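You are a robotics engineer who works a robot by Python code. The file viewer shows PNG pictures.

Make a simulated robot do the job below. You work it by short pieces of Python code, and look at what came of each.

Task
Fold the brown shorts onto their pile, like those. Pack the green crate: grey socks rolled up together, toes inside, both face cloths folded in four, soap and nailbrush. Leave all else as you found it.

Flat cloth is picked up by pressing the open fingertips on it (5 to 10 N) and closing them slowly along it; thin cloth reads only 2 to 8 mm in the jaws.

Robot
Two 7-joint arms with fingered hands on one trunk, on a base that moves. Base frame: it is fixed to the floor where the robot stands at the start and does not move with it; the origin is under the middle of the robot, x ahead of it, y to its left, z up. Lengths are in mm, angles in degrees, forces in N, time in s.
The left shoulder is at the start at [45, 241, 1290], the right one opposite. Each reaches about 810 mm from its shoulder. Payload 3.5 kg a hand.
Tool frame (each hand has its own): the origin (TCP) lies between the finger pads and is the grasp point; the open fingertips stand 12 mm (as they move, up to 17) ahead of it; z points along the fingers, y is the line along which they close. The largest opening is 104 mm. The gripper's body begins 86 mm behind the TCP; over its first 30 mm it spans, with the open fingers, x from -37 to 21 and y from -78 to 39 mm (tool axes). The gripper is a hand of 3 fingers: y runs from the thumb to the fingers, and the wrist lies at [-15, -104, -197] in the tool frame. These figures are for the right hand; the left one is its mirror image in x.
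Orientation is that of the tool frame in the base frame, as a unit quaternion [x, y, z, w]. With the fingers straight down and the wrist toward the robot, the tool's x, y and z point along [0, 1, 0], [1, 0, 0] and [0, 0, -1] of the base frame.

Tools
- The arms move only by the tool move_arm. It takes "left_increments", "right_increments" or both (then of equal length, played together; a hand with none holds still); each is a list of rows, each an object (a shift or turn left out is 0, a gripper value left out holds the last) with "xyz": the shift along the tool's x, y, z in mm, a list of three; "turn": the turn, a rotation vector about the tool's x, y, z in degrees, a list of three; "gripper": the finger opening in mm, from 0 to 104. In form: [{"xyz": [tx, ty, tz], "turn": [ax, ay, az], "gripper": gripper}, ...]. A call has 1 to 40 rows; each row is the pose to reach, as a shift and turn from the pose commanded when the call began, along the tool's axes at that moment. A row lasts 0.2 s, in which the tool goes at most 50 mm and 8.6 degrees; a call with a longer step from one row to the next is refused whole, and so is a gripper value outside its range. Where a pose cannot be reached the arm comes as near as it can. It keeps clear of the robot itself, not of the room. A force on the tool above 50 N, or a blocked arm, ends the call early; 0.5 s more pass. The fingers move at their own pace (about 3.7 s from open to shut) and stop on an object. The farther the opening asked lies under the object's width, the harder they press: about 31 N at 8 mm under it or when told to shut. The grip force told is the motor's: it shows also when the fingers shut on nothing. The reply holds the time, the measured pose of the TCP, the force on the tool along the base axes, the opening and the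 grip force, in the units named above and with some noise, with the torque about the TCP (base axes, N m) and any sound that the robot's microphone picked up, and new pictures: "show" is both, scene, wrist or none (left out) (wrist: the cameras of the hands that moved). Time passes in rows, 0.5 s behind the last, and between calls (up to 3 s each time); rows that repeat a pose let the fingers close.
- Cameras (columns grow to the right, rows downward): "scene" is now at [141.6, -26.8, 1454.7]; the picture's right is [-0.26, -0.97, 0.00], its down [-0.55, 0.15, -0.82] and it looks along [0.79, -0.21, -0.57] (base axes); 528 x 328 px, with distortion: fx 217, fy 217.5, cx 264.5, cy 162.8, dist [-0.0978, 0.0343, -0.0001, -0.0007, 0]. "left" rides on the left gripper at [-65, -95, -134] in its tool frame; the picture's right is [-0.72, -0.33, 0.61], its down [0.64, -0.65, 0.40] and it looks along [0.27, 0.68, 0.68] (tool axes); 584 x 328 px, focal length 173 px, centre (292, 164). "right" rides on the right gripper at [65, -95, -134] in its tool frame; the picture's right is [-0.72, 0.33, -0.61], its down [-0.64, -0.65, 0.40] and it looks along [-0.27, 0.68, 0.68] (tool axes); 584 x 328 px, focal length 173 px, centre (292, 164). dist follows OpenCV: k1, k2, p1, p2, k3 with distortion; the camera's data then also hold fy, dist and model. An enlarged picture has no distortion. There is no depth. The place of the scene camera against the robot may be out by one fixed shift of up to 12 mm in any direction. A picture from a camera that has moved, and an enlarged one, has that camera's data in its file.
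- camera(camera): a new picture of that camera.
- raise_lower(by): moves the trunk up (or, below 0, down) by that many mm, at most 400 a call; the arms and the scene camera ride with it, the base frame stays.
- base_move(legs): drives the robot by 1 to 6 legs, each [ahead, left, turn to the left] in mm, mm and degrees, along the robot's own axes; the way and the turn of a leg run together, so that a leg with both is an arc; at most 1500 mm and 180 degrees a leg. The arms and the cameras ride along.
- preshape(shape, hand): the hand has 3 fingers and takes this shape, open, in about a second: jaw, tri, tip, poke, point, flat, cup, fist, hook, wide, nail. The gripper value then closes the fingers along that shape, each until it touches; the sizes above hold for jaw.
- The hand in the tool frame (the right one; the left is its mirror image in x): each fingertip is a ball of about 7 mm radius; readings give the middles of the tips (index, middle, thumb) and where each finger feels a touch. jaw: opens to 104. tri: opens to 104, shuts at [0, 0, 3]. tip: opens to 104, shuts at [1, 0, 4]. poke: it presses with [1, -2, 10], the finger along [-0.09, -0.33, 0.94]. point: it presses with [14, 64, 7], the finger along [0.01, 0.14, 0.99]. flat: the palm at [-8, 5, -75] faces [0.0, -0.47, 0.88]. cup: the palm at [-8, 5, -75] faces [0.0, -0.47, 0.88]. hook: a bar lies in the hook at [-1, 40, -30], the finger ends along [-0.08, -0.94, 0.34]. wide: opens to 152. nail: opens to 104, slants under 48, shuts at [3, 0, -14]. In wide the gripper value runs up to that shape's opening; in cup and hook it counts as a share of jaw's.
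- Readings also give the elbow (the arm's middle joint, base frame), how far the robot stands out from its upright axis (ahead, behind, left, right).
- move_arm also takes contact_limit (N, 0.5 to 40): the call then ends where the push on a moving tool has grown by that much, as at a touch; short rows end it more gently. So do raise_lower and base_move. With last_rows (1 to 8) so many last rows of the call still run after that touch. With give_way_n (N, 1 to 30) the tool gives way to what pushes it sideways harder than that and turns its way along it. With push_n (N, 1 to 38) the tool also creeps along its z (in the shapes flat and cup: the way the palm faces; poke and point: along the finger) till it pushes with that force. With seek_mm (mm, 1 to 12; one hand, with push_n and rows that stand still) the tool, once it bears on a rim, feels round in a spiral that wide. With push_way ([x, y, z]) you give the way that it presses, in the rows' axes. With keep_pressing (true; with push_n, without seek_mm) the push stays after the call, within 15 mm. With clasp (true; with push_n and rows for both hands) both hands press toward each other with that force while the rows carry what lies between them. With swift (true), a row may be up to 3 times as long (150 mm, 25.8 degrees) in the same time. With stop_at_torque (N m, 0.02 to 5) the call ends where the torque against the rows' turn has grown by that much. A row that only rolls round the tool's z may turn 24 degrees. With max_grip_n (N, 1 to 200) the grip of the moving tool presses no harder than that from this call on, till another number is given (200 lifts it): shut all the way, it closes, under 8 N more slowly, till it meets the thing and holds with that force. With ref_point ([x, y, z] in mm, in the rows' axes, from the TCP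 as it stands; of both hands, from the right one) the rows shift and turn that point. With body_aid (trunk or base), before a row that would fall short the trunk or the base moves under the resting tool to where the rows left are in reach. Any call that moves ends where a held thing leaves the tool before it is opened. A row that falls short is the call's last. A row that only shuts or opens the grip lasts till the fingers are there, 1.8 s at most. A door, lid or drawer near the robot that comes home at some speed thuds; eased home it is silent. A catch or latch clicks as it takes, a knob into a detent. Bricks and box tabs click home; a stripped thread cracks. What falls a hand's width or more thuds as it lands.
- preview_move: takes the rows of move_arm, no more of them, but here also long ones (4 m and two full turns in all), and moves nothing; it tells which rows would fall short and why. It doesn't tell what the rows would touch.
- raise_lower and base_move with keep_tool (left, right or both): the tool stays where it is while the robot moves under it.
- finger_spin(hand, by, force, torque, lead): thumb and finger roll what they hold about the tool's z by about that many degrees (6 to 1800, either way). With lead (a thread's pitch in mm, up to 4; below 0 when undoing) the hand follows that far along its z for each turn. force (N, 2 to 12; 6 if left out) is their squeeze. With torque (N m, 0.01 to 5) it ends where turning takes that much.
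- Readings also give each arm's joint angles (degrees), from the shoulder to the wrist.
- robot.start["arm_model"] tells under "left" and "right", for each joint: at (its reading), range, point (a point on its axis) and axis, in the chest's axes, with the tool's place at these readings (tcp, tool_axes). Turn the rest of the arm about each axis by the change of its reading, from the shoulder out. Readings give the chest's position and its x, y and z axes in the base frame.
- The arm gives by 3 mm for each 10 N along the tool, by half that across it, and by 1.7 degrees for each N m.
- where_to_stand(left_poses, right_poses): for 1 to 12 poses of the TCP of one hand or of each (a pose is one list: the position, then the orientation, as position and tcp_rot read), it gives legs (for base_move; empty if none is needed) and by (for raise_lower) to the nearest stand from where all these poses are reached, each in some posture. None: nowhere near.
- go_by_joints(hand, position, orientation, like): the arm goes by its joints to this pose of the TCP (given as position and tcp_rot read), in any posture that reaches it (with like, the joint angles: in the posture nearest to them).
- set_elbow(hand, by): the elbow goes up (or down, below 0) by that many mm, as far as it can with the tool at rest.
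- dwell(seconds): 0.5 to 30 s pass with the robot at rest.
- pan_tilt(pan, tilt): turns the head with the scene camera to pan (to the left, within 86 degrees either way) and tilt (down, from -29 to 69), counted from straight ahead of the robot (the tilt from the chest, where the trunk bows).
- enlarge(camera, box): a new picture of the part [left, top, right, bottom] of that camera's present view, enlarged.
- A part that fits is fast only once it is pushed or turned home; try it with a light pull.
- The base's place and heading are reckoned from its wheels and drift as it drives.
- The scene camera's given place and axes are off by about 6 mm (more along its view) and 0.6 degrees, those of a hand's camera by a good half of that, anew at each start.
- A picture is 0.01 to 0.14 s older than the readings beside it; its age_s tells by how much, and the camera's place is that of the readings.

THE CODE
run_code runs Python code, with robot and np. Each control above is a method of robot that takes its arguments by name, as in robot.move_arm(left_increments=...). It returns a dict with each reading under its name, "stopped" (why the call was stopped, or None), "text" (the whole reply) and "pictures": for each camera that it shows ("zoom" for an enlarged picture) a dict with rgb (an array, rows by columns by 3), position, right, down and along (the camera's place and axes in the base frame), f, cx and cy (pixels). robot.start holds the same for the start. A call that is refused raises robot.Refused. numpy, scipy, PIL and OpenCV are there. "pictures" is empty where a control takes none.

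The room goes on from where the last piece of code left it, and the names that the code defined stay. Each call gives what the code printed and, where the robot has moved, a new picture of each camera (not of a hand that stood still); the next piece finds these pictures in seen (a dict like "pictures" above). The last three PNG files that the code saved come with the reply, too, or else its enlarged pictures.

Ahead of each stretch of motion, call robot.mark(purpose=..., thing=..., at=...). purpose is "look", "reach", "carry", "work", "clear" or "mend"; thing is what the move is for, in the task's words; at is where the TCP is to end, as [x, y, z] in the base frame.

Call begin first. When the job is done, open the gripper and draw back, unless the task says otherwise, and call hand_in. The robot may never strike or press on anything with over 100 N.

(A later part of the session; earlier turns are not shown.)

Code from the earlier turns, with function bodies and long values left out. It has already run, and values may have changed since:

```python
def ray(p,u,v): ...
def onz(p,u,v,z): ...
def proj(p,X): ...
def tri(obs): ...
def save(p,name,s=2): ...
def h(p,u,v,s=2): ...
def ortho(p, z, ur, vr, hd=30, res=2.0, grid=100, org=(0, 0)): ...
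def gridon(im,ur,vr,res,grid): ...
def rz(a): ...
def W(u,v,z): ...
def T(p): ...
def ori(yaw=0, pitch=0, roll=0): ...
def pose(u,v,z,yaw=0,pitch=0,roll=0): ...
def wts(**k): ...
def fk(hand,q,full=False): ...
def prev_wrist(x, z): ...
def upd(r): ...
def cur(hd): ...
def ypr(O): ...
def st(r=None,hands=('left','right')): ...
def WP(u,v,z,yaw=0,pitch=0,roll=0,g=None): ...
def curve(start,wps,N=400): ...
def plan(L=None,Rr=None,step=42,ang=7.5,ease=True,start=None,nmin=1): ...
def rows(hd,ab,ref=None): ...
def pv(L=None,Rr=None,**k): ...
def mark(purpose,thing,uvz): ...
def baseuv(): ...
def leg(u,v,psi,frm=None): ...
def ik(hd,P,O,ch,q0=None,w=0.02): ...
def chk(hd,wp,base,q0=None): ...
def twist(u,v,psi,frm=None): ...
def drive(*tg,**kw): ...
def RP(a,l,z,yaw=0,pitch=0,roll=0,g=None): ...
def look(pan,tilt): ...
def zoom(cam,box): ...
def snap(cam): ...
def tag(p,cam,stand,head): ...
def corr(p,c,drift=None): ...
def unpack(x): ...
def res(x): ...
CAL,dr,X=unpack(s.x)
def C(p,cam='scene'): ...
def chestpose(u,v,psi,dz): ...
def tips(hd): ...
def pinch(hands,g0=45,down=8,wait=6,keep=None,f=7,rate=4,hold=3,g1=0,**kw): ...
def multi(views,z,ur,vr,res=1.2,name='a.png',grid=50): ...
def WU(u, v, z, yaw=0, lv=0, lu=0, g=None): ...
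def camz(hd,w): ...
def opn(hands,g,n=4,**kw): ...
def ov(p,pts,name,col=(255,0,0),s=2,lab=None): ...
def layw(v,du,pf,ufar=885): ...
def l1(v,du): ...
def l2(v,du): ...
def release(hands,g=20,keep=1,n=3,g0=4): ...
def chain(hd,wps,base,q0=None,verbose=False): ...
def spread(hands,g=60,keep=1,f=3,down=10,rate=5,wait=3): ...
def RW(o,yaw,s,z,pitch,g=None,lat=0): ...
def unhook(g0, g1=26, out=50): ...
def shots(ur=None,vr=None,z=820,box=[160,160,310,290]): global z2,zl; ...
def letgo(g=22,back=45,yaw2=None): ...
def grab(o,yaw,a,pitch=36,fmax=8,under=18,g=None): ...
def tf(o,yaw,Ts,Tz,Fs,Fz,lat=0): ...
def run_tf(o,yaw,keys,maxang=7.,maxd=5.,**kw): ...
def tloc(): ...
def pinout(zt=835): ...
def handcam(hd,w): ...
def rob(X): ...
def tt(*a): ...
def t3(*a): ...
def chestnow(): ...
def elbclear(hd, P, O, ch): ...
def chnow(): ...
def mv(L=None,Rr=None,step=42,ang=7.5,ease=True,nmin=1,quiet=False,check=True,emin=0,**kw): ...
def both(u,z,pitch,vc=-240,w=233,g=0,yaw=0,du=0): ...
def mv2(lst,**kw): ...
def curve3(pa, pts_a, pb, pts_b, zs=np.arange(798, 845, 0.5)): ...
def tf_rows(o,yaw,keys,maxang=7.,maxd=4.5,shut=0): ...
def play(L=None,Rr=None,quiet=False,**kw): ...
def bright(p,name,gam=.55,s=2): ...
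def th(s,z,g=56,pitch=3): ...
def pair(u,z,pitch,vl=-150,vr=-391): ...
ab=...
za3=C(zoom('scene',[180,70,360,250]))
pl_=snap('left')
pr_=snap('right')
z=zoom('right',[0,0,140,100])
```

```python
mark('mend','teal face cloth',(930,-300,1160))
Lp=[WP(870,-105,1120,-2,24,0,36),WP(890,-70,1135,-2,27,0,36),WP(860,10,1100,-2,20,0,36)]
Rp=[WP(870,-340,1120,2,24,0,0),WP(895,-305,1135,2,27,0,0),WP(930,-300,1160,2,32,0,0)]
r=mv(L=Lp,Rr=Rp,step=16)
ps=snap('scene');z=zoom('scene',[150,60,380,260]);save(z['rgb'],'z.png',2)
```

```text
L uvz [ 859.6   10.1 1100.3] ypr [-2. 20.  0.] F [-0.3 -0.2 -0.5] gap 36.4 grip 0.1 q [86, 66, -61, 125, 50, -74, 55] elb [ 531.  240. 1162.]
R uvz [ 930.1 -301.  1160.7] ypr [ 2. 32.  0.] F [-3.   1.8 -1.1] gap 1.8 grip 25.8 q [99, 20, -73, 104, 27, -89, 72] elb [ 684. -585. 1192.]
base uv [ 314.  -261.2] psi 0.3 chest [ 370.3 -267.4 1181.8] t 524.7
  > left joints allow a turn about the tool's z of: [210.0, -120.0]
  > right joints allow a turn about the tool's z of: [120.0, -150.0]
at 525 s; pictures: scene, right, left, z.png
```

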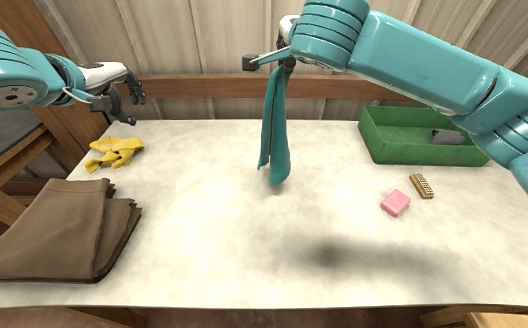

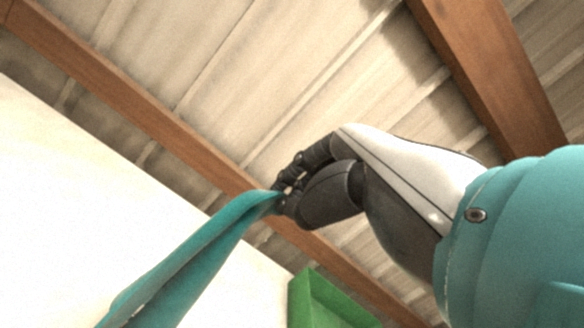

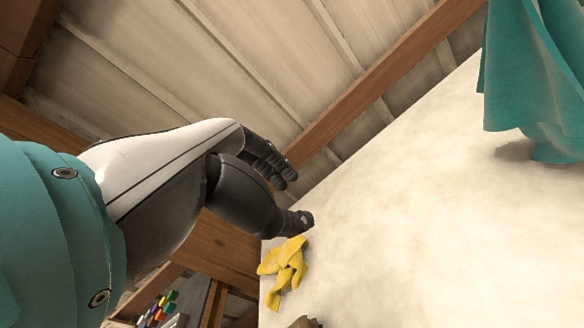

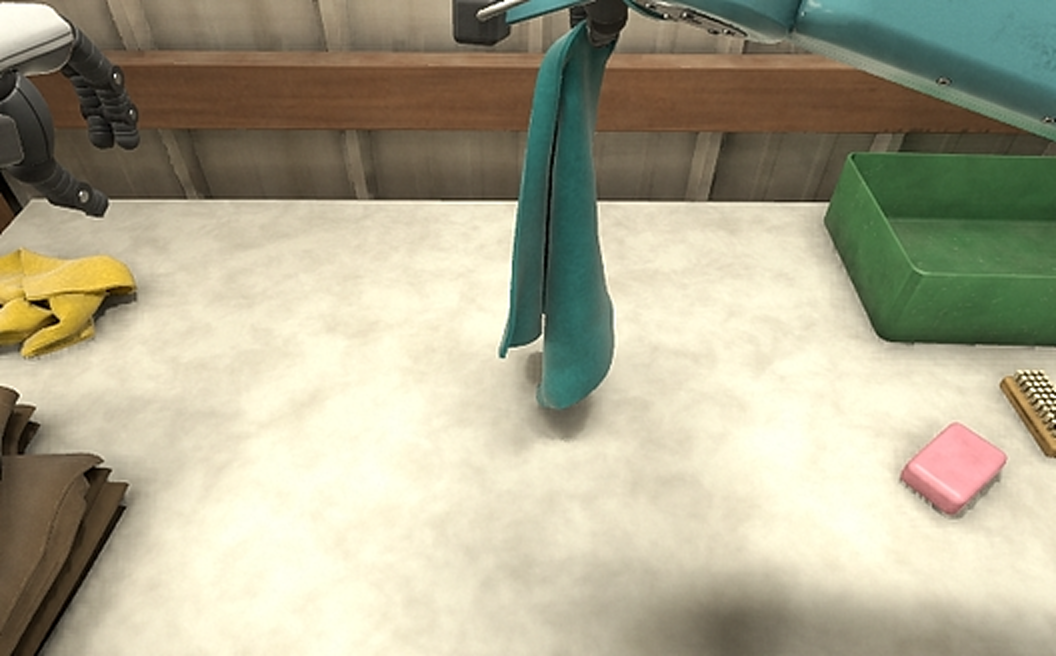

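```python
zs=zoom('scene',[235,130,315,200]);zl=zoom('left',[440,40,584,190]);zr=zoom('right',[60,180,300,328])
bright(zs,'zs.png',.7,2);bright(zl,'zl.png',.7,2);bright(zr,'zr.png',.7,2)
print(zs['rgb'].shape,zl['rgb'].shape,zr['rgb'].shape)
print(CAL)
```

```text
(328, 528, 3) (328, 584, 3) (328, 584, 3)
{'scene': array([ -0.3,   0.4,  -0.1,  -3.7,   2.7, -10.2,  -4.1,   4.3,  -0.1]), 'left': array([-0.3,  0.2, -0.4,  0.7,  0.8,  1.3]), 'right': array([ 0. ,  0.2, -0.1,  2.4, -0.4,  0.2])}
at 528 s; pictures: zs.png, zl.png, zr.png
```

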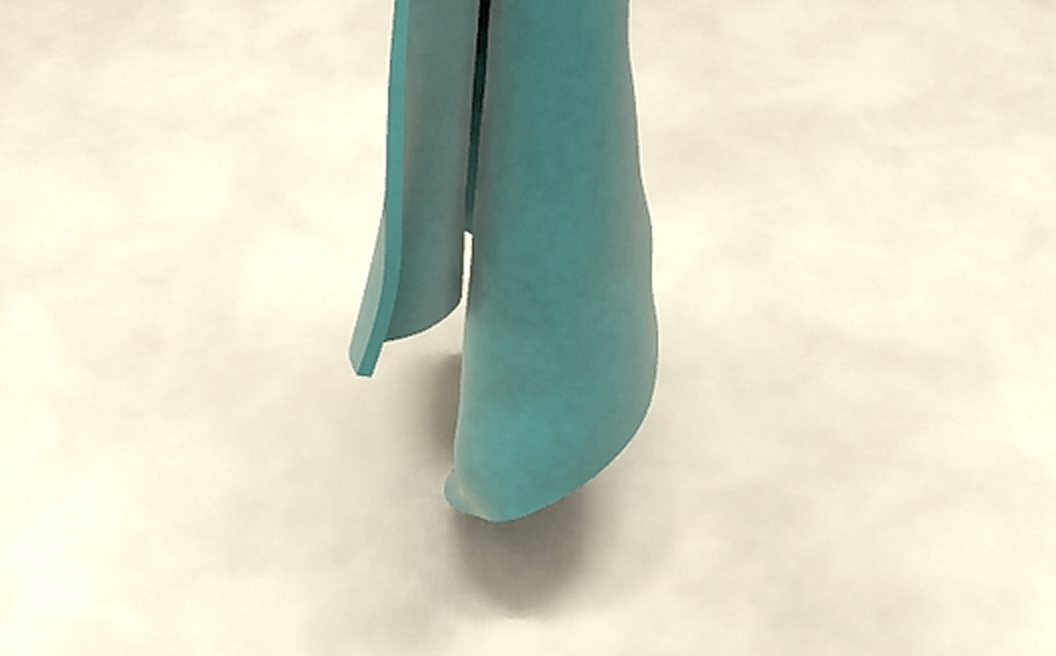

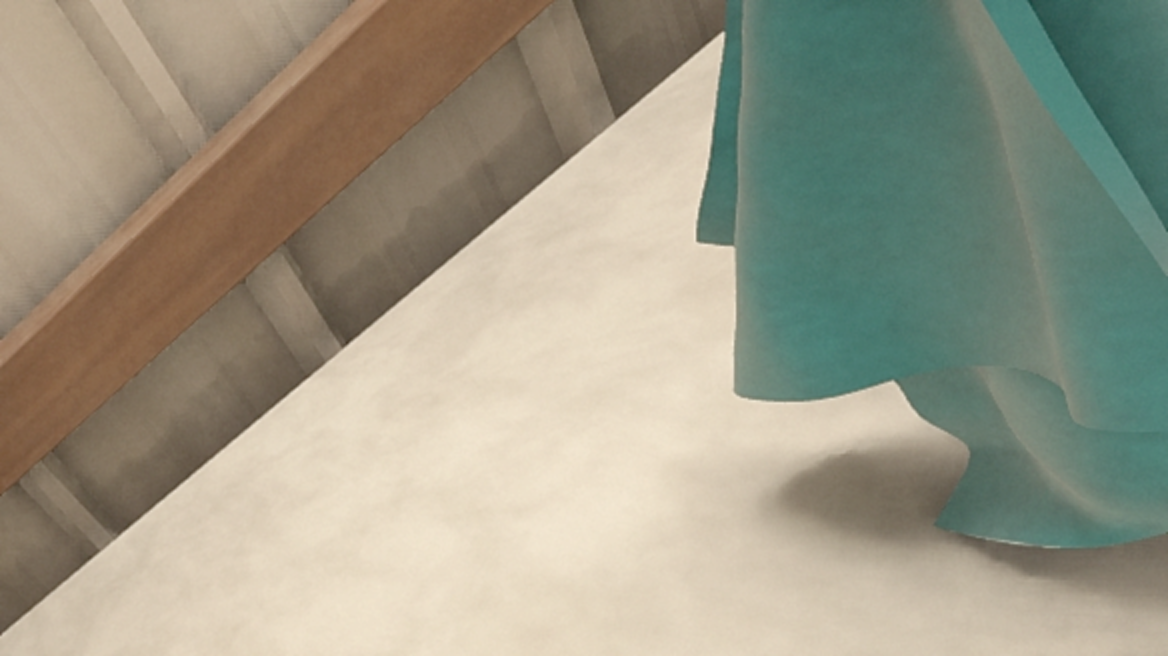

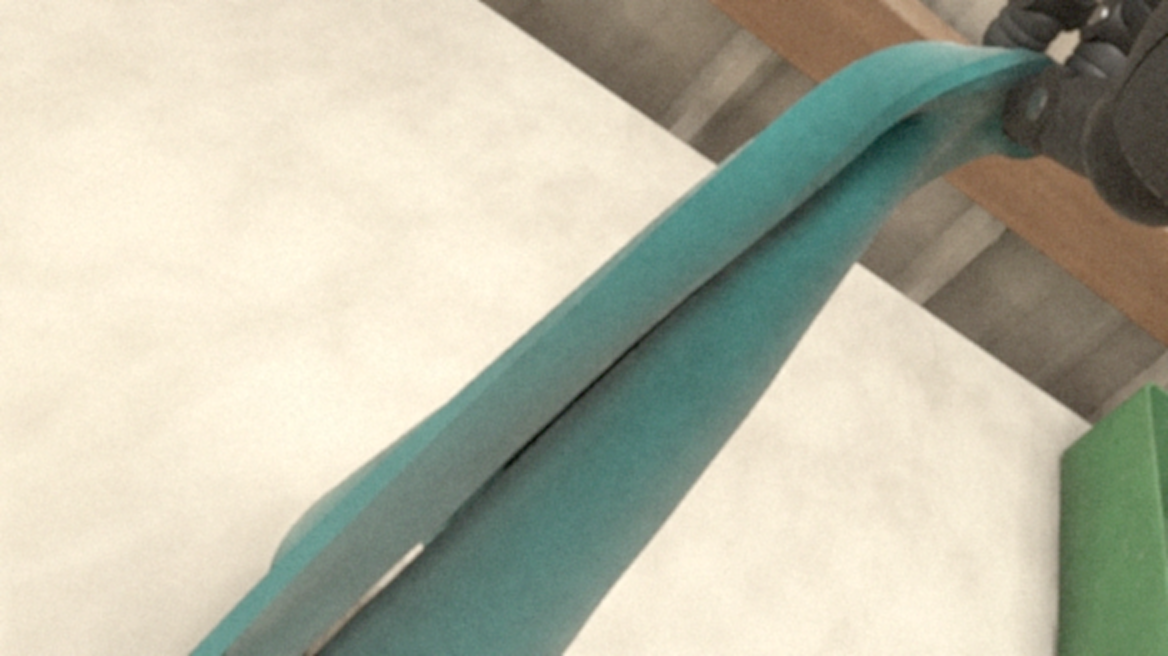

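```python
mark('mend','teal face cloth',(680,-480,832))
Rp=[WP(870,-285,1075,2,24,0,0),WP(790,-280,965,2,14,0,0),WP(715,-295,870,2,8,0,0),WP(685,-350,836,2,5,0,0),WP(680,-480,832,2,5,0,0)]
r=mv(Rr=Rp,step=24)
ps=snap('scene');z=zoom('scene',[190,130,400,290]);bright(z,'z.png',.8,2)
```

```text
Traceback (most recent call last):
  File "code194", line 3, in <module>
    r=mv(Rr=Rp,step=24)
  File "code114", line 9, in mv
    raise RuntimeError('NOT RUN: '+'\n'.join(l for l in t.split('\n') if 'fingertips at' not in l))
RuntimeError: NOT RUN: right hand would fall short: row 24, 25 (row 24: joint 4 at its end (1 is at the shoulder); short by 22.0 mm and 0.0 degrees; the last pose is in reach with the trunk moved by 50.0 mm; with body_aid the robot looks for a place from which the rows are in reach)
at 528 s; pictures: scene
```

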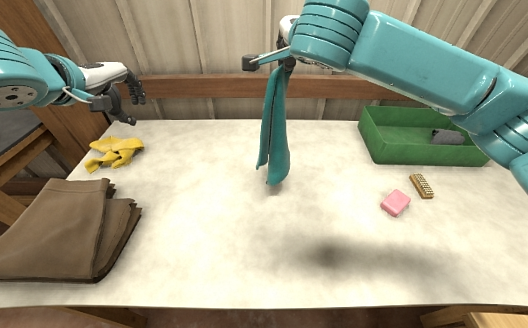

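```python
mark('mend','teal face cloth',(715,-475,832))
Rp=[WP(875,-285,1075,2,24,0,0),WP(800,-275,965,2,14,0,0),WP(730,-285,870,2,8,0,0),WP(712,-340,836,2,5,0,0),WP(715,-475,832,2,5,0,0)]
r=mv(Rr=Rp,step=24)
ps=snap('scene');z=zoom('scene',[190,130,400,290]);bright(z,'z.png',.8,2)
```

```text
R uvz [ 715.3 -475.5  832.4] ypr [2. 5. 0.] F [-0.9  0.6  0.5] gap 0.0 grip 26.1 q [70, 62, -101, 139, 10, -75, 92] elb [ 539. -759. 1094.]
base uv [ 314.  -261.2] psi 0.3 chest [ 370.1 -267.3 1182.4] t 533.9
  > right joints allow a turn about the tool's z of: [80.0, -60.0]
at 534 s; pictures: scene, right, z.png
```

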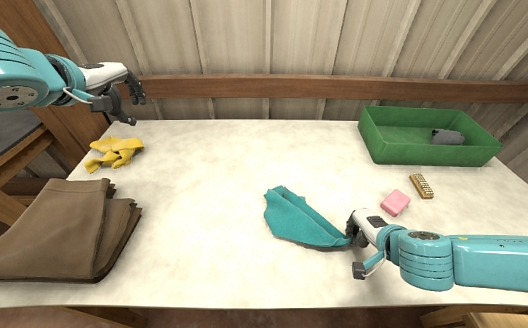

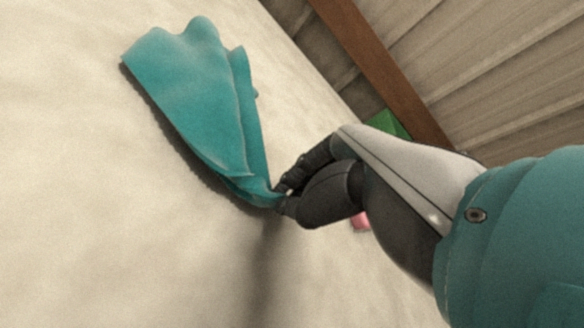

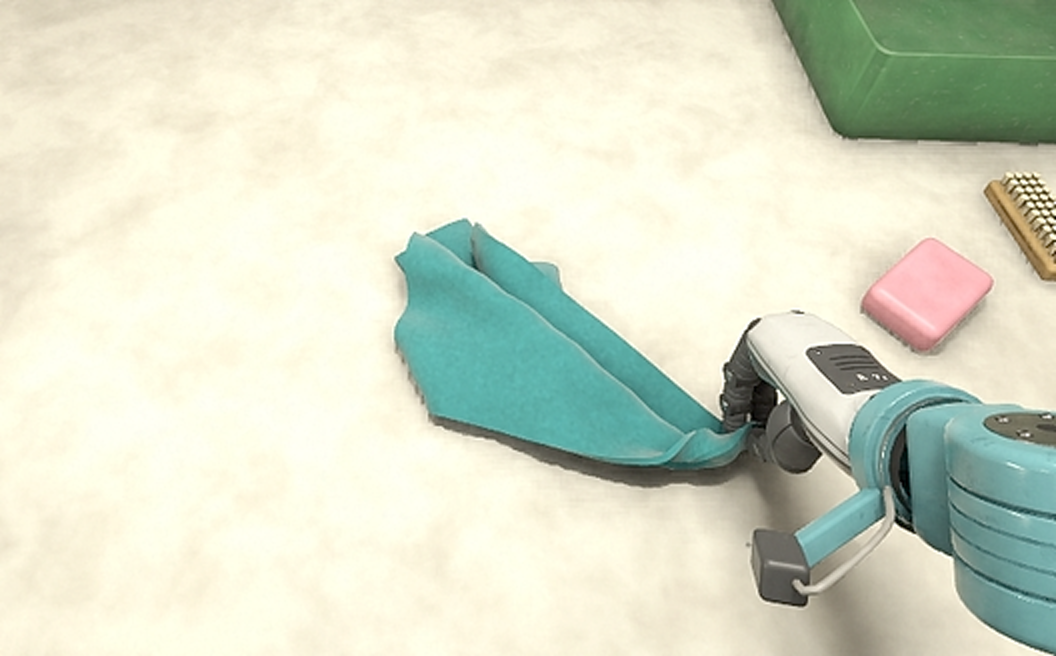

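```python
zr=zoom('right',[200,140,340,240]);bright(zr,'zr.png',.6,2)
zr2=zoom('right',[100,10,300,220]);bright(zr2,'zr2.png',.7,2)
zs=zoom('scene',[250,170,370,260])
multi([C(zs),C(zr2,'right')],806,(650,950),(-520,-200),res=1.6,name='a.png')
```

```text
at 534 s; pictures: zr.png, zr2.png, a.png
```

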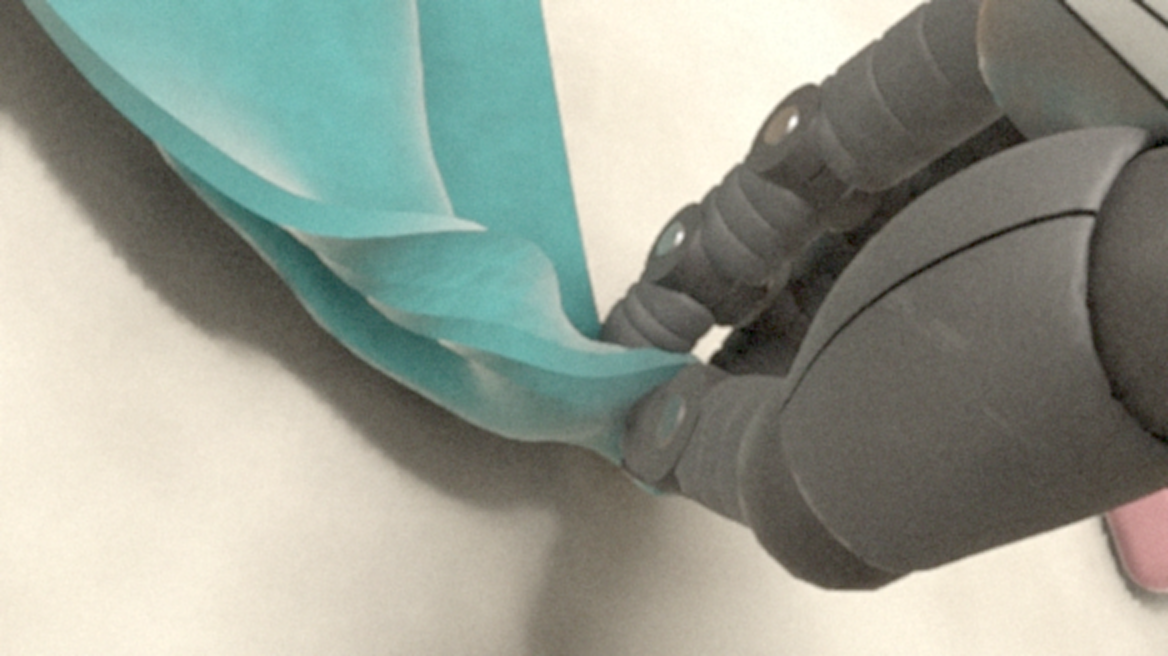

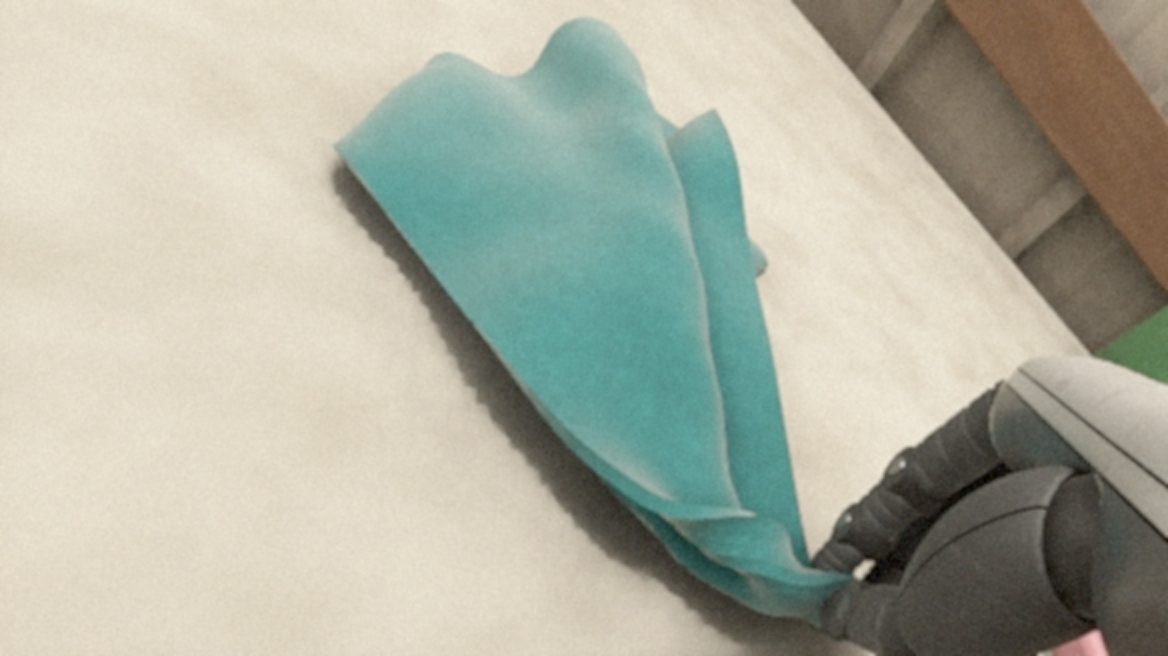

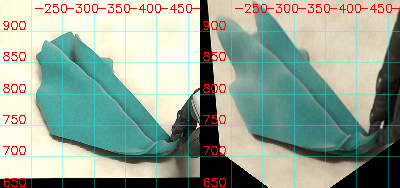

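```python
mark('reach','teal face cloth corner',(742,-243,822))
r=mv(L=[WP(790,-130,980,-8,10,0,34),WP(735,-235,875,-10,5,0,34)])
zl=zoom('left',[270,130,450,280]);bright(zl,'zl.png',.7,2)
zr2=zoom('right',[100,10,220,110]);bright(zr2,'zr2.png',.7,2)
```

```text
L uvz [ 734.  -235.   875.1] ypr [-10.   5.  -0.] F [-0.6  0.6  0.8] gap 34.1 grip 0.0 q [68, 26, -87, 128, 20, -95, 84] elb [ 634.   81. 1037.]
base uv [ 314.  -261.2] psi 0.3 chest [ 370.6 -267.3 1180.9] t 536.4
  > left joints allow a turn about the tool's z of: [250.0, -80.0]
at 536 s; pictures: scene, left, zl.png, zr2.png
```

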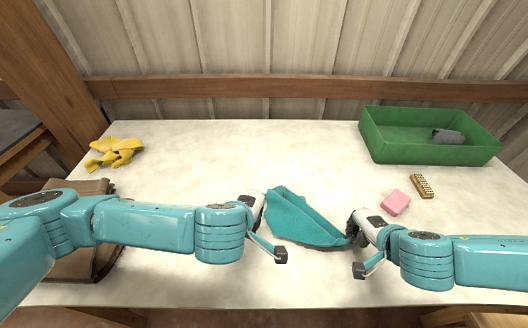

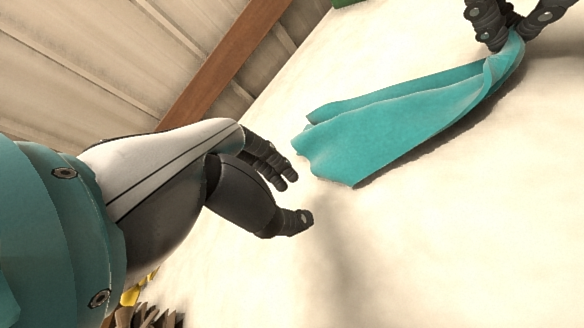

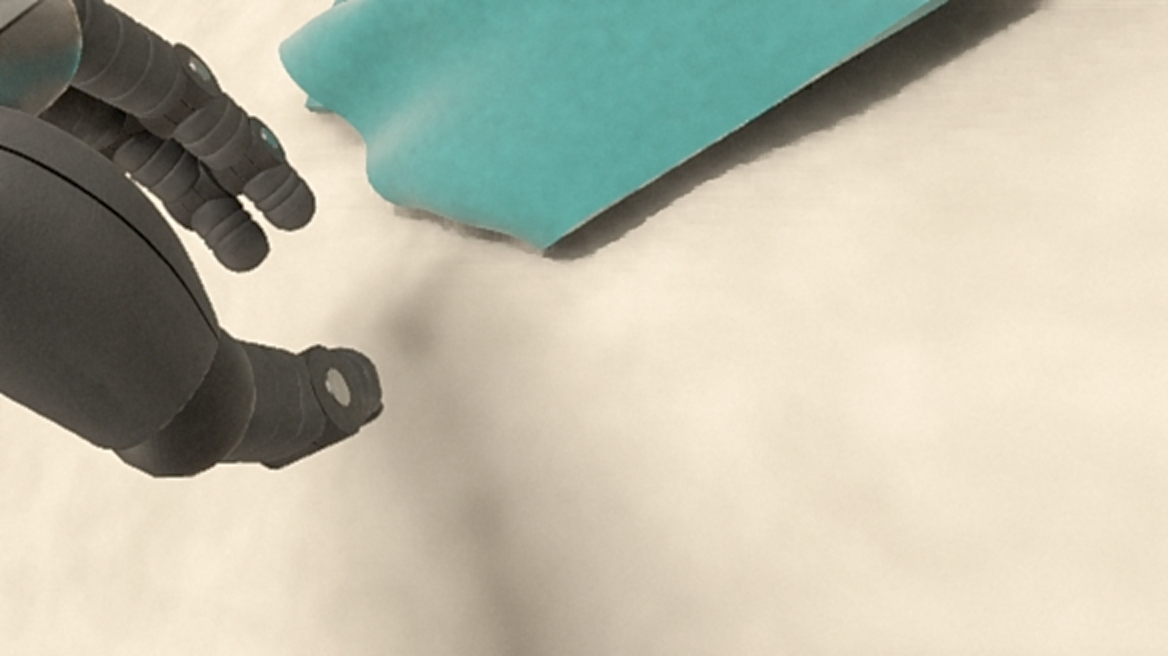

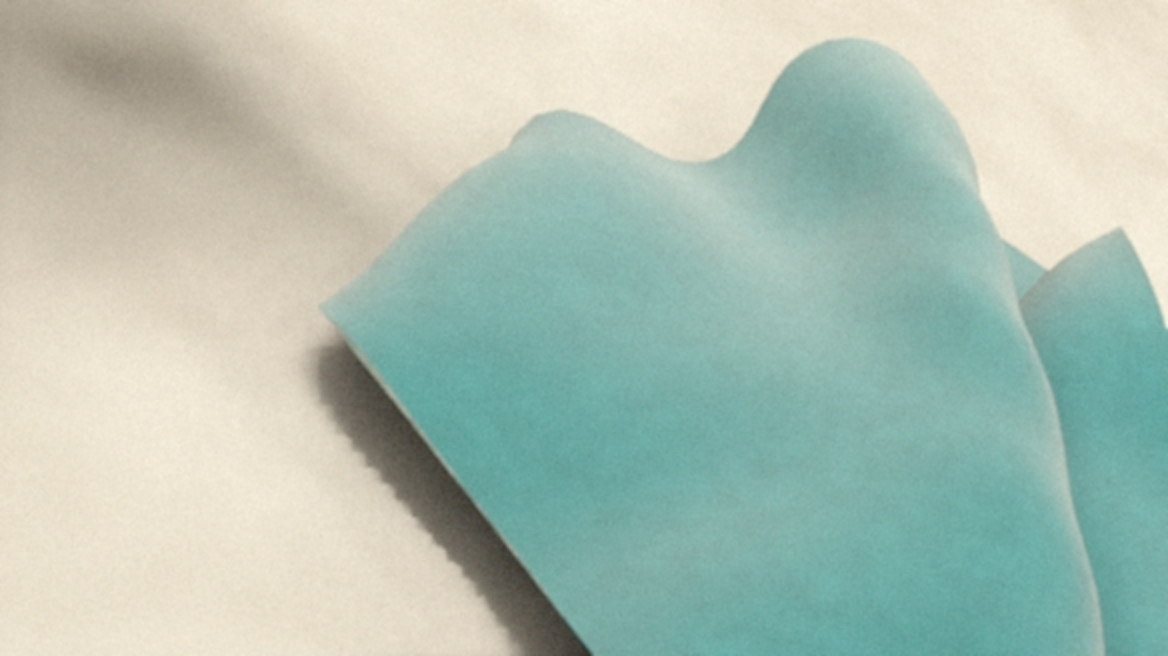

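```python
L_=C(zl,'left');R_=C(zr2,'right');S_=C(z)
print('corner',t3(h(L_,545,250),h(R_,320,307)),t3(h(L_,545,250),h(R_,320,307),h(S_,430,415)))
print('bump1',t3(h(L_,378,190),h(R_,545,112)),t3(h(L_,378,190),h(R_,545,112),h(S_,396,335)))
zl2=zoom('left',[290,140,400,210]);bright(zl2,'zl2.png',.6,2)
zl3=zoom('left',[340,0,584,200]);bright(zl3,'zl3.png',.6,2)
```

```text
corner (array([ 739.1, -278. ,  807. ]), [0.8, 0.8]) (array([ 736. , -279.7,  809.3]), [2.6, 0.6, 2.5])
bump1 (array([ 795.1, -255.5,  815. ]), [0.0, 0.0]) (array([ 790.2, -257.6,  817.9]), [2.2, 1.5, 2.4])
at 536 s; pictures: zl2.png, zl3.png
```

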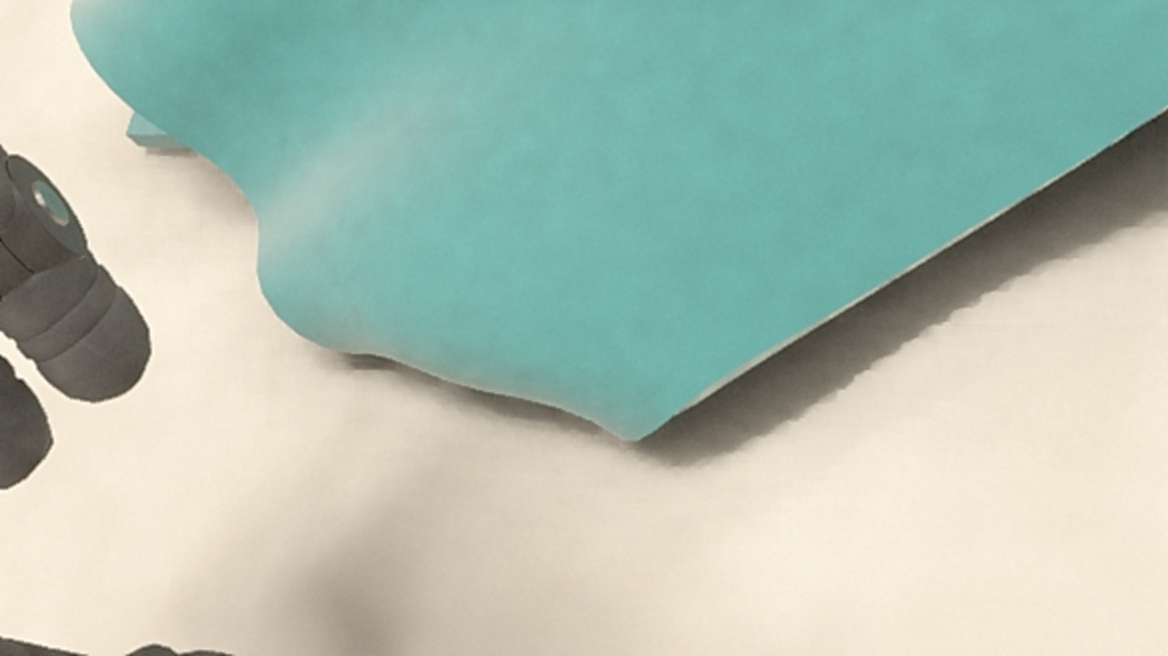

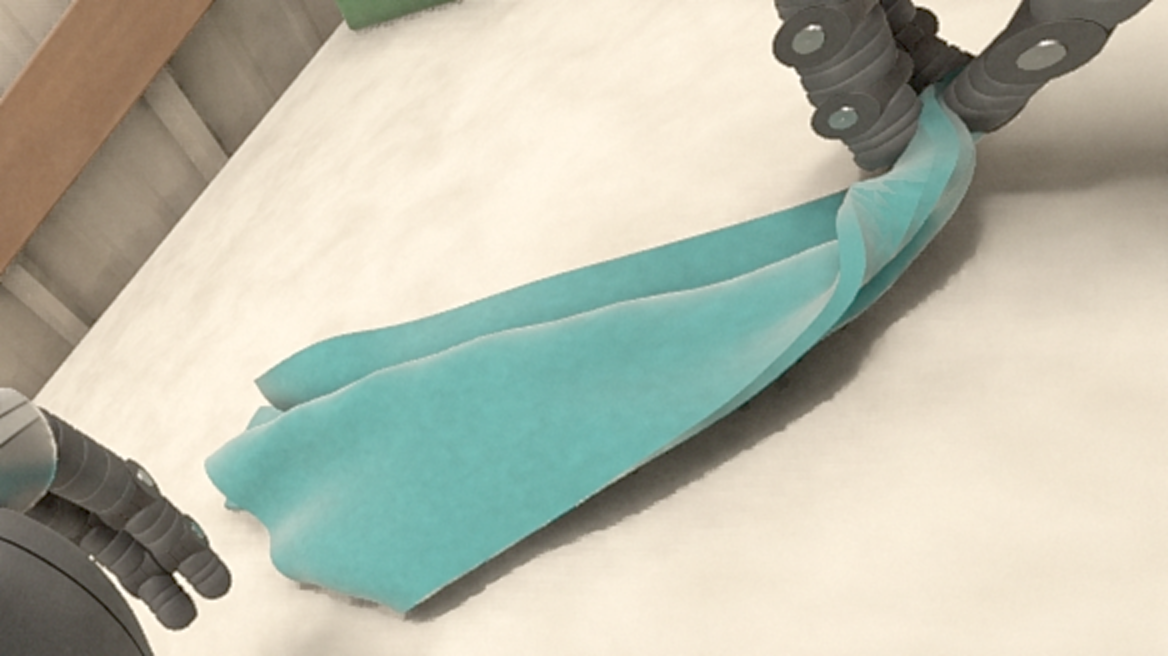

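```python
L2=C(zl2,'left');L3=C(zl3,'left')
print(curve3(L2,[(632,440),(720,385),(850,305),(1000,212),(1160,112)],R_,[(320,307),(390,395),(480,510),(590,650)]))
print(curve3(L2,[(632,440),(560,407),(460,385),(370,355),(300,340),(260,280)],R_,[(320,307),(375,260),(420,213),(470,170),(510,148),(530,120),(560,110),(620,135),(690,160)]))
Rz=C(zr,'right')
print('pleat tip',t3(h(L3,850,190),h(Rz,482,228)),'pleat base',t3(h(L3,865,290),h(Rz,290,228)),'pinch',t3(h(L3,925,90),h(Rz,690,355)))
za=zoom('right',[110,40,160,85]);bright(za,'za.png',.5,2)
zb=zoom('left',[320,165,380,200]);bright(zb,'zb.png',.5,2)
```

```text
[[ 740.5 -277.6  808.     8.7]
 [ 729.  -289.5  821.     8.6]
 [ 715.2 -303.6  836.5    7.8]
 [ 706.2 -318.   844.5    7.5]
 [ 702.1 -333.6  844.5    8.1]]
[[ 740.5 -277.6  808.     0.1]
 [ 750.1 -274.3  810.5    0.4]
 [ 764.6 -266.9  810.5    0.2]
 [ 779.9 -260.5  811.     0.7]
 [ 792.8 -254.1  810.5    0.5]
 [ 806.3 -256.   812.5    0.3]]
pleat tip (array([ 710.7, -436.4,  840.7]), [3.1, 3.1]) pleat base (array([ 695.8, -417.4,  831.1]), [1.1, 1.1]) pinch (array([ 719.9, -474.2,  836.7]), [1.9, 1.9])
at 536 s; pictures: za.png, zb.png
```

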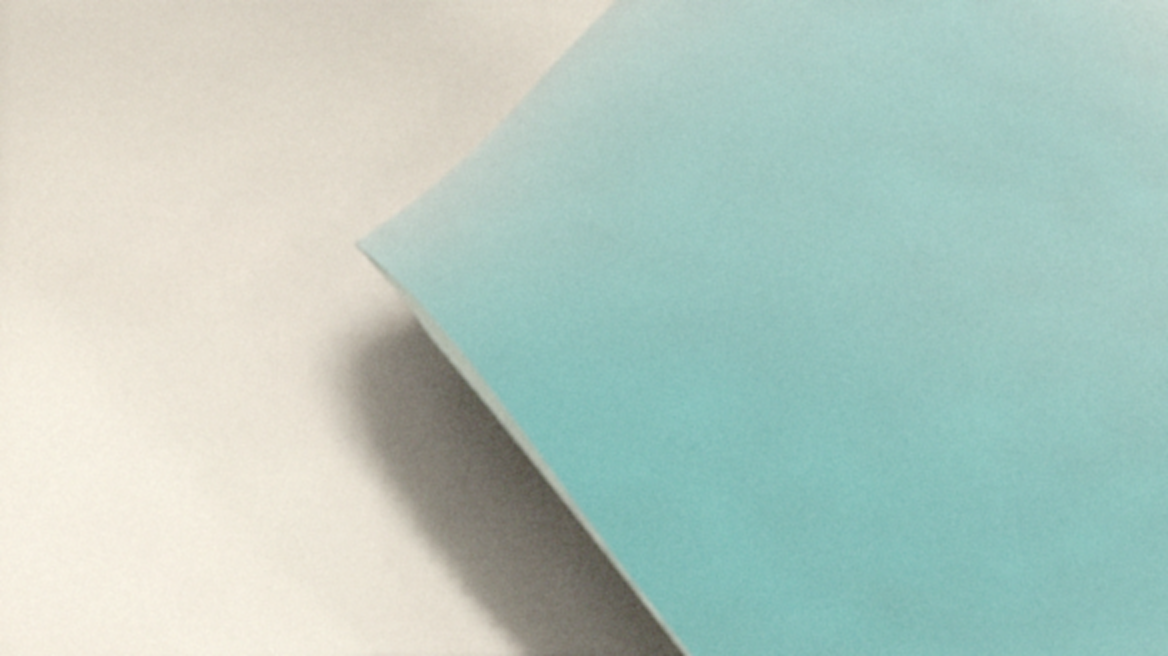

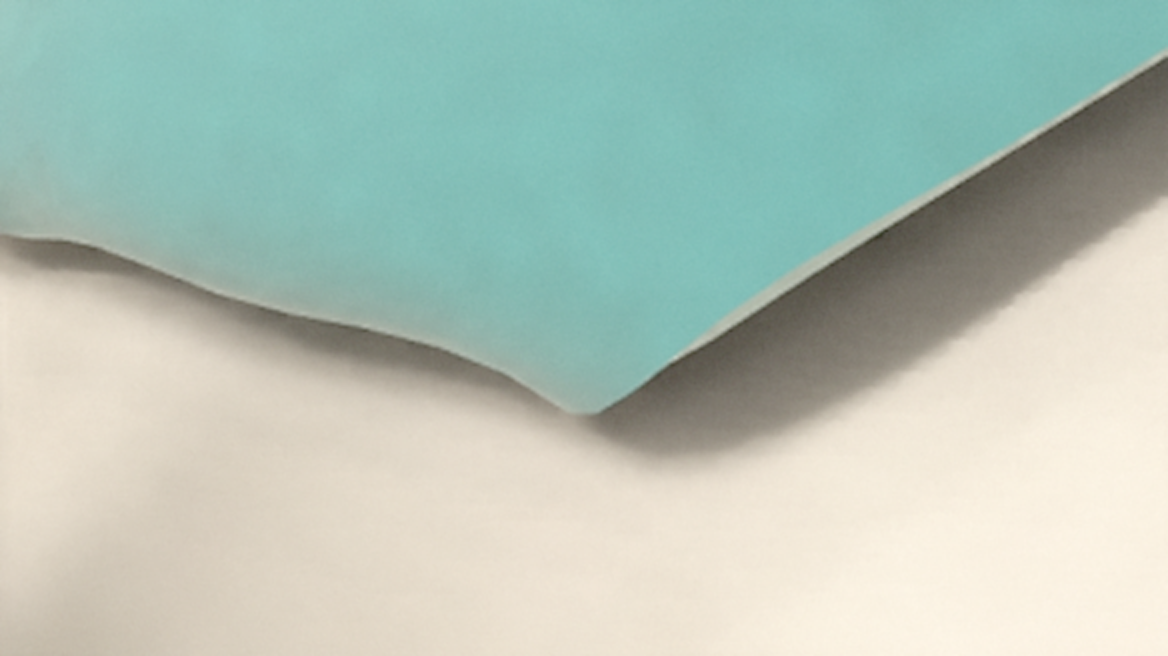

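```python
mark('reach','teal face cloth corner',(750,-287,822))
r=mv(L=[WP(747,-280,840,-8,5,0,34),WP(749,-287,822,-8,5,0,34)],step=22,quiet=True)
r=pinch(['left'],g0=34,down=9,wait=4,keep={'left':.9},f=6,max_grip_n=18)
zl=zoom('left',[250,130,430,260]);bright(zl,'zl.png',.6,2)
```

```text
L uvz [ 763.7 -289.3  813.6] ypr [-8.  6.  0.] F [ 0.1 -0.6  5.9] gap 8.8 grip 18.2 q [64, 15, -91, 108, 13, -87, 85] elb [ 635.   22. 1010.]
base uv [ 314.  -261.2] psi 0.3 chest [ 370.  -267.4 1181.8] t 541.6
  > left joints allow a turn about the tool's z of: [70.0, -100.0]
at 542 s; pictures: scene, left, zl.png
```

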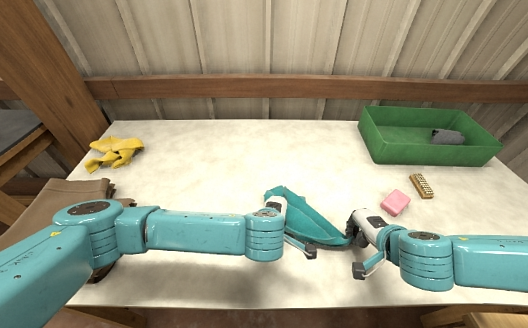

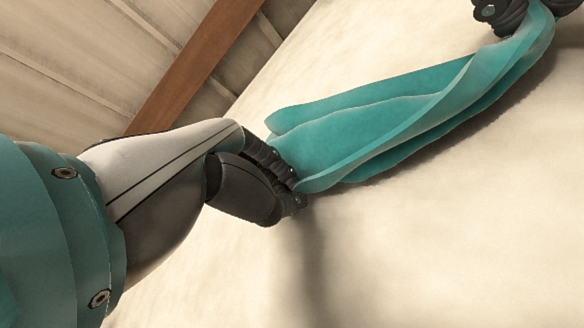

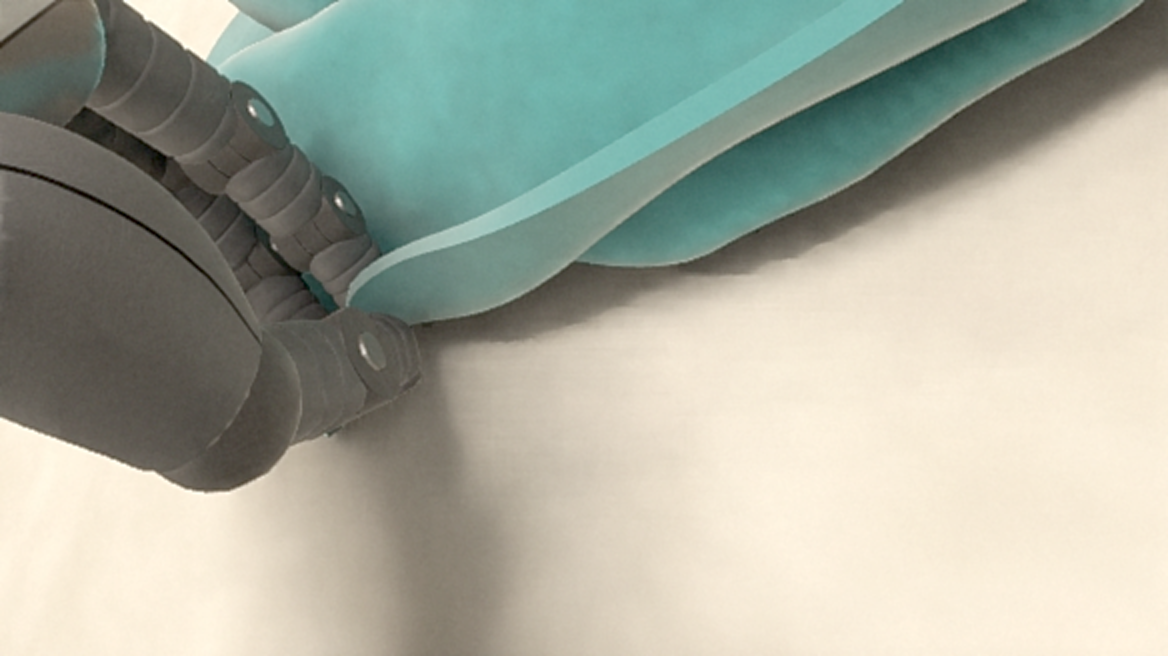

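```python
mark('work','teal face cloth',(830,-345,1090))
r=mv(L=[WP(770,-280,860,-6,6,0,0),WP(795,-215,980,-3,12,0,0),WP(830,-135,1090,-2,18,0,0)],Rr=[WP(735,-470,865,2,6,0,0),WP(785,-415,980,2,12,0,0),WP(830,-345,1090,2,18,0,0)],step=28,max_grip_n=18)
zs=zoom('scene',[170,60,360,220]);bright(zs,'zs.png',.8,2)
```

```text
L uvz [ 830.8 -134.9 1086.6] ypr [-2. 17.  0.] F [-0.5 -0.6 -0.4] gap 6.0 grip 18.1 q [86, 38, -62, 128, 40, -100, 70] elb [ 637.  141. 1137.]
R uvz [ 830.7 -343.4 1089.6] ypr [ 2. 18.  0.] F [-1.5  2.5 -0.2] gap 0.0 grip 18.0 q [102, 32, -80, 125, 44, -96, 85] elb [ 663. -641. 1200.]
base uv [ 314.  -261.2] psi 0.3 chest [ 370.5 -267.3 1181.4] t 544.7
  > left joints allow a turn about the tool's z of: [230.0, -120.0]
  > right joints allow a turn about the tool's z of: [90.0, -240.0]
at 545 s; pictures: scene, right, left, zs.png
```

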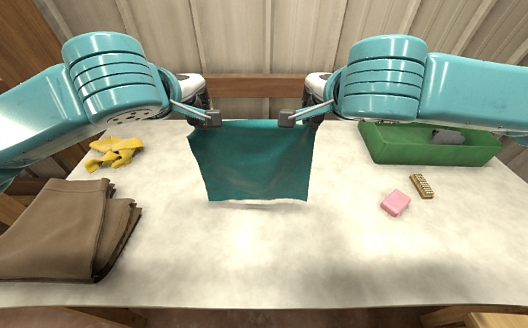

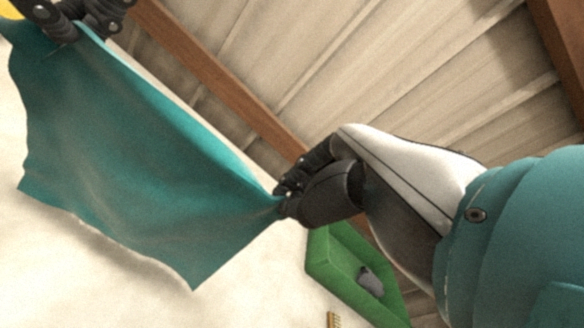

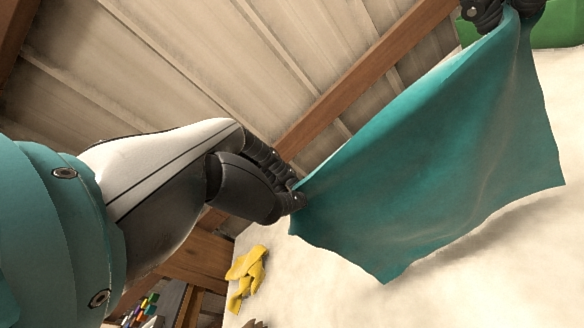

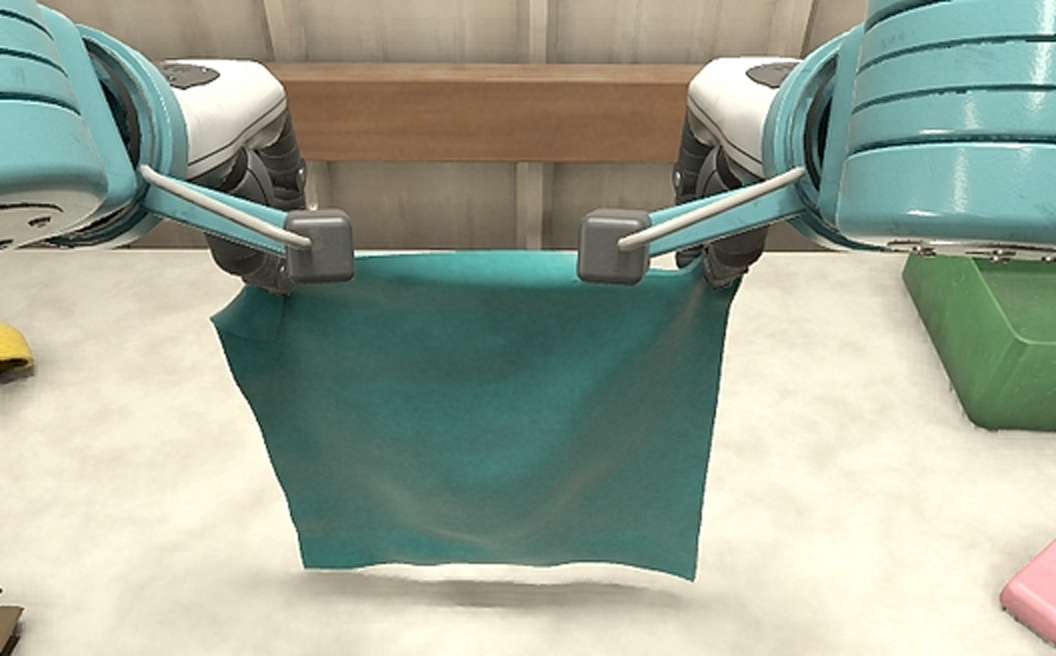

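```python
zl=zoom('left',[270,0,584,300]);zr=zoom('right',[0,0,320,310])
bright(zl,'zl.png',.6,2);bright(zr,'zr.png',.6,2)
S_=C(zs);Lc=C(seen['left'],'left');Rc=C(seen['right'],'right')
print('BL',t3(h(S_,304,568),h(Lc,384,284,1),h(Rc,18,188,1)))
print('BR',t3(h(S_,694,581),h(Lc,565,185,1),h(Rc,193,291,1)))
print('dog',t3(h(S_,211,319),h(Lc,289,233,1)))
```

```text
BL (array([ 825.7, -105.9,  834.4]), [0.4, 0.7, 0.6])
BR (array([ 825.6, -377.5,  823.7]), [1.1, 1.4, 1.7])
dog (array([ 828.5,  -95.6, 1052.1]), [1.4, 1.4])
at 548 s; pictures: zl.png, zr.png
```

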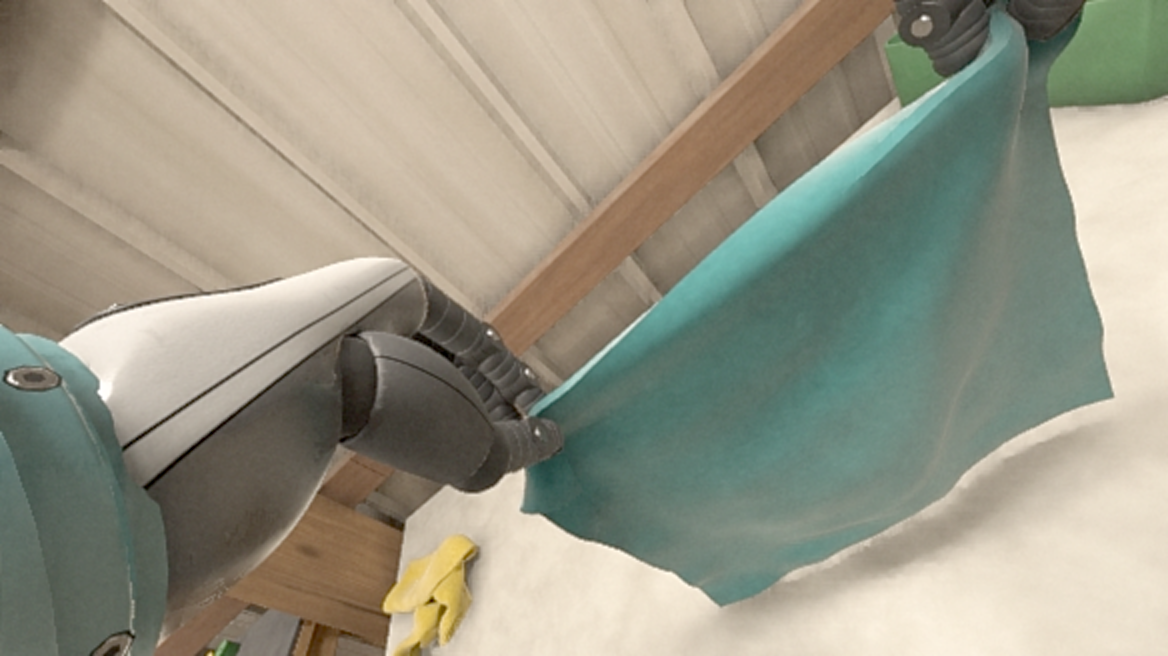

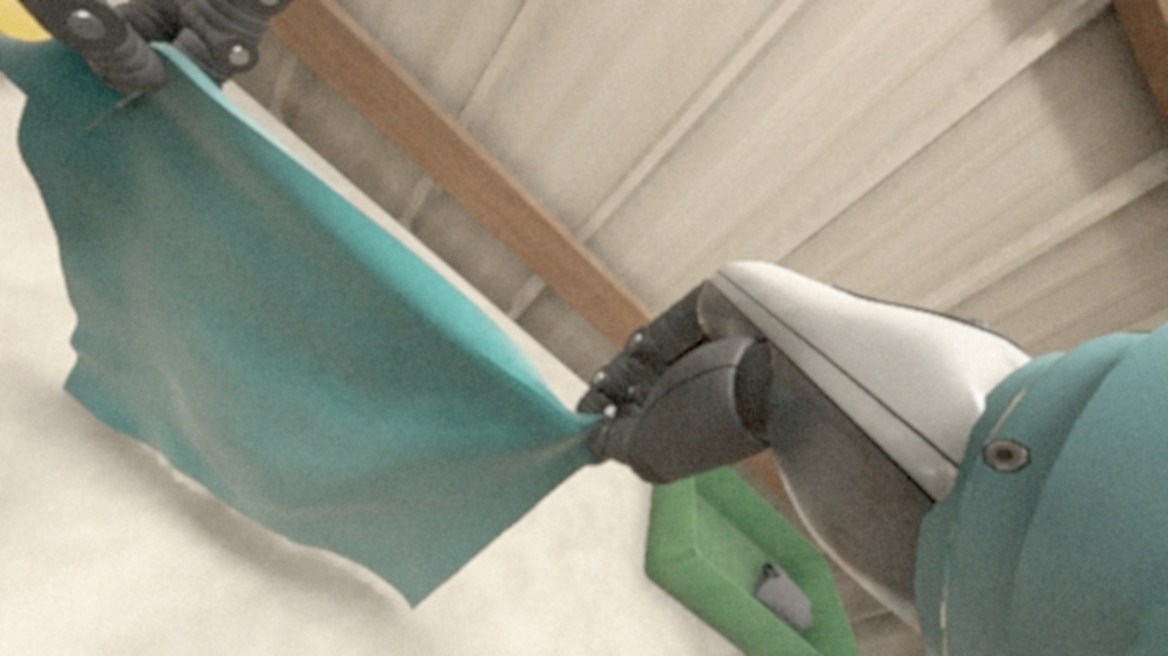

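```python
def bb(u,z,pitch,du=0,dz=0,vc=-297,w=221,g=0):
    return WP(u+du,vc+w/2,z+dz,-2,pitch,0,g),WP(u-du,vc-w/2,z-dz,2,pitch,0,g)
mark('work','teal face cloth',(785,-407,915))
r=mv2([bb(900,1095,22,0,-3,vc=-270,w=216),bb(985,1076,20,0,-5),bb(950,1041,18,2,-5),bb(870,981,16,4,-4),bb(785,916,15,4,-4)],step=24)
zs=zoom('scene',[190,110,400,260]);bright(zs,'zs.png',.8,2)
multi([C(zs),C(seen['left'],'left'),C(seen['right'],'right')],804,(780,1020),(-460,-110),res=1.,name='a.png')
```

```text
L uvz [ 789.5 -190.   913.2] ypr [-2. 16. -0.] F [-0.9 -9.   0.2] gap 4.9 grip 18.0 q [67, 32, -81, 129, 11, -96, 82] elb [ 622.  109. 1041.]
R uvz [ 780.9 -406.3  921.1] ypr [ 3. 15.  0.] F [ 0.1 10.4  0.1] gap 0.0 grip 18.0 q [79, 47, -93, 137, 16, -88, 91] elb [ 607. -707. 1103.]
base uv [ 314.  -261.2] psi 0.3 chest [ 370.3 -267.2 1181.9] t 551.9
  > left joints allow a turn about the tool's z of: [260.0, -20.0]
  > right joints allow a turn about the tool's z of: [70.0, -70.0]
at 552 s; pictures: scene, right, left, zs.png, a.png
```

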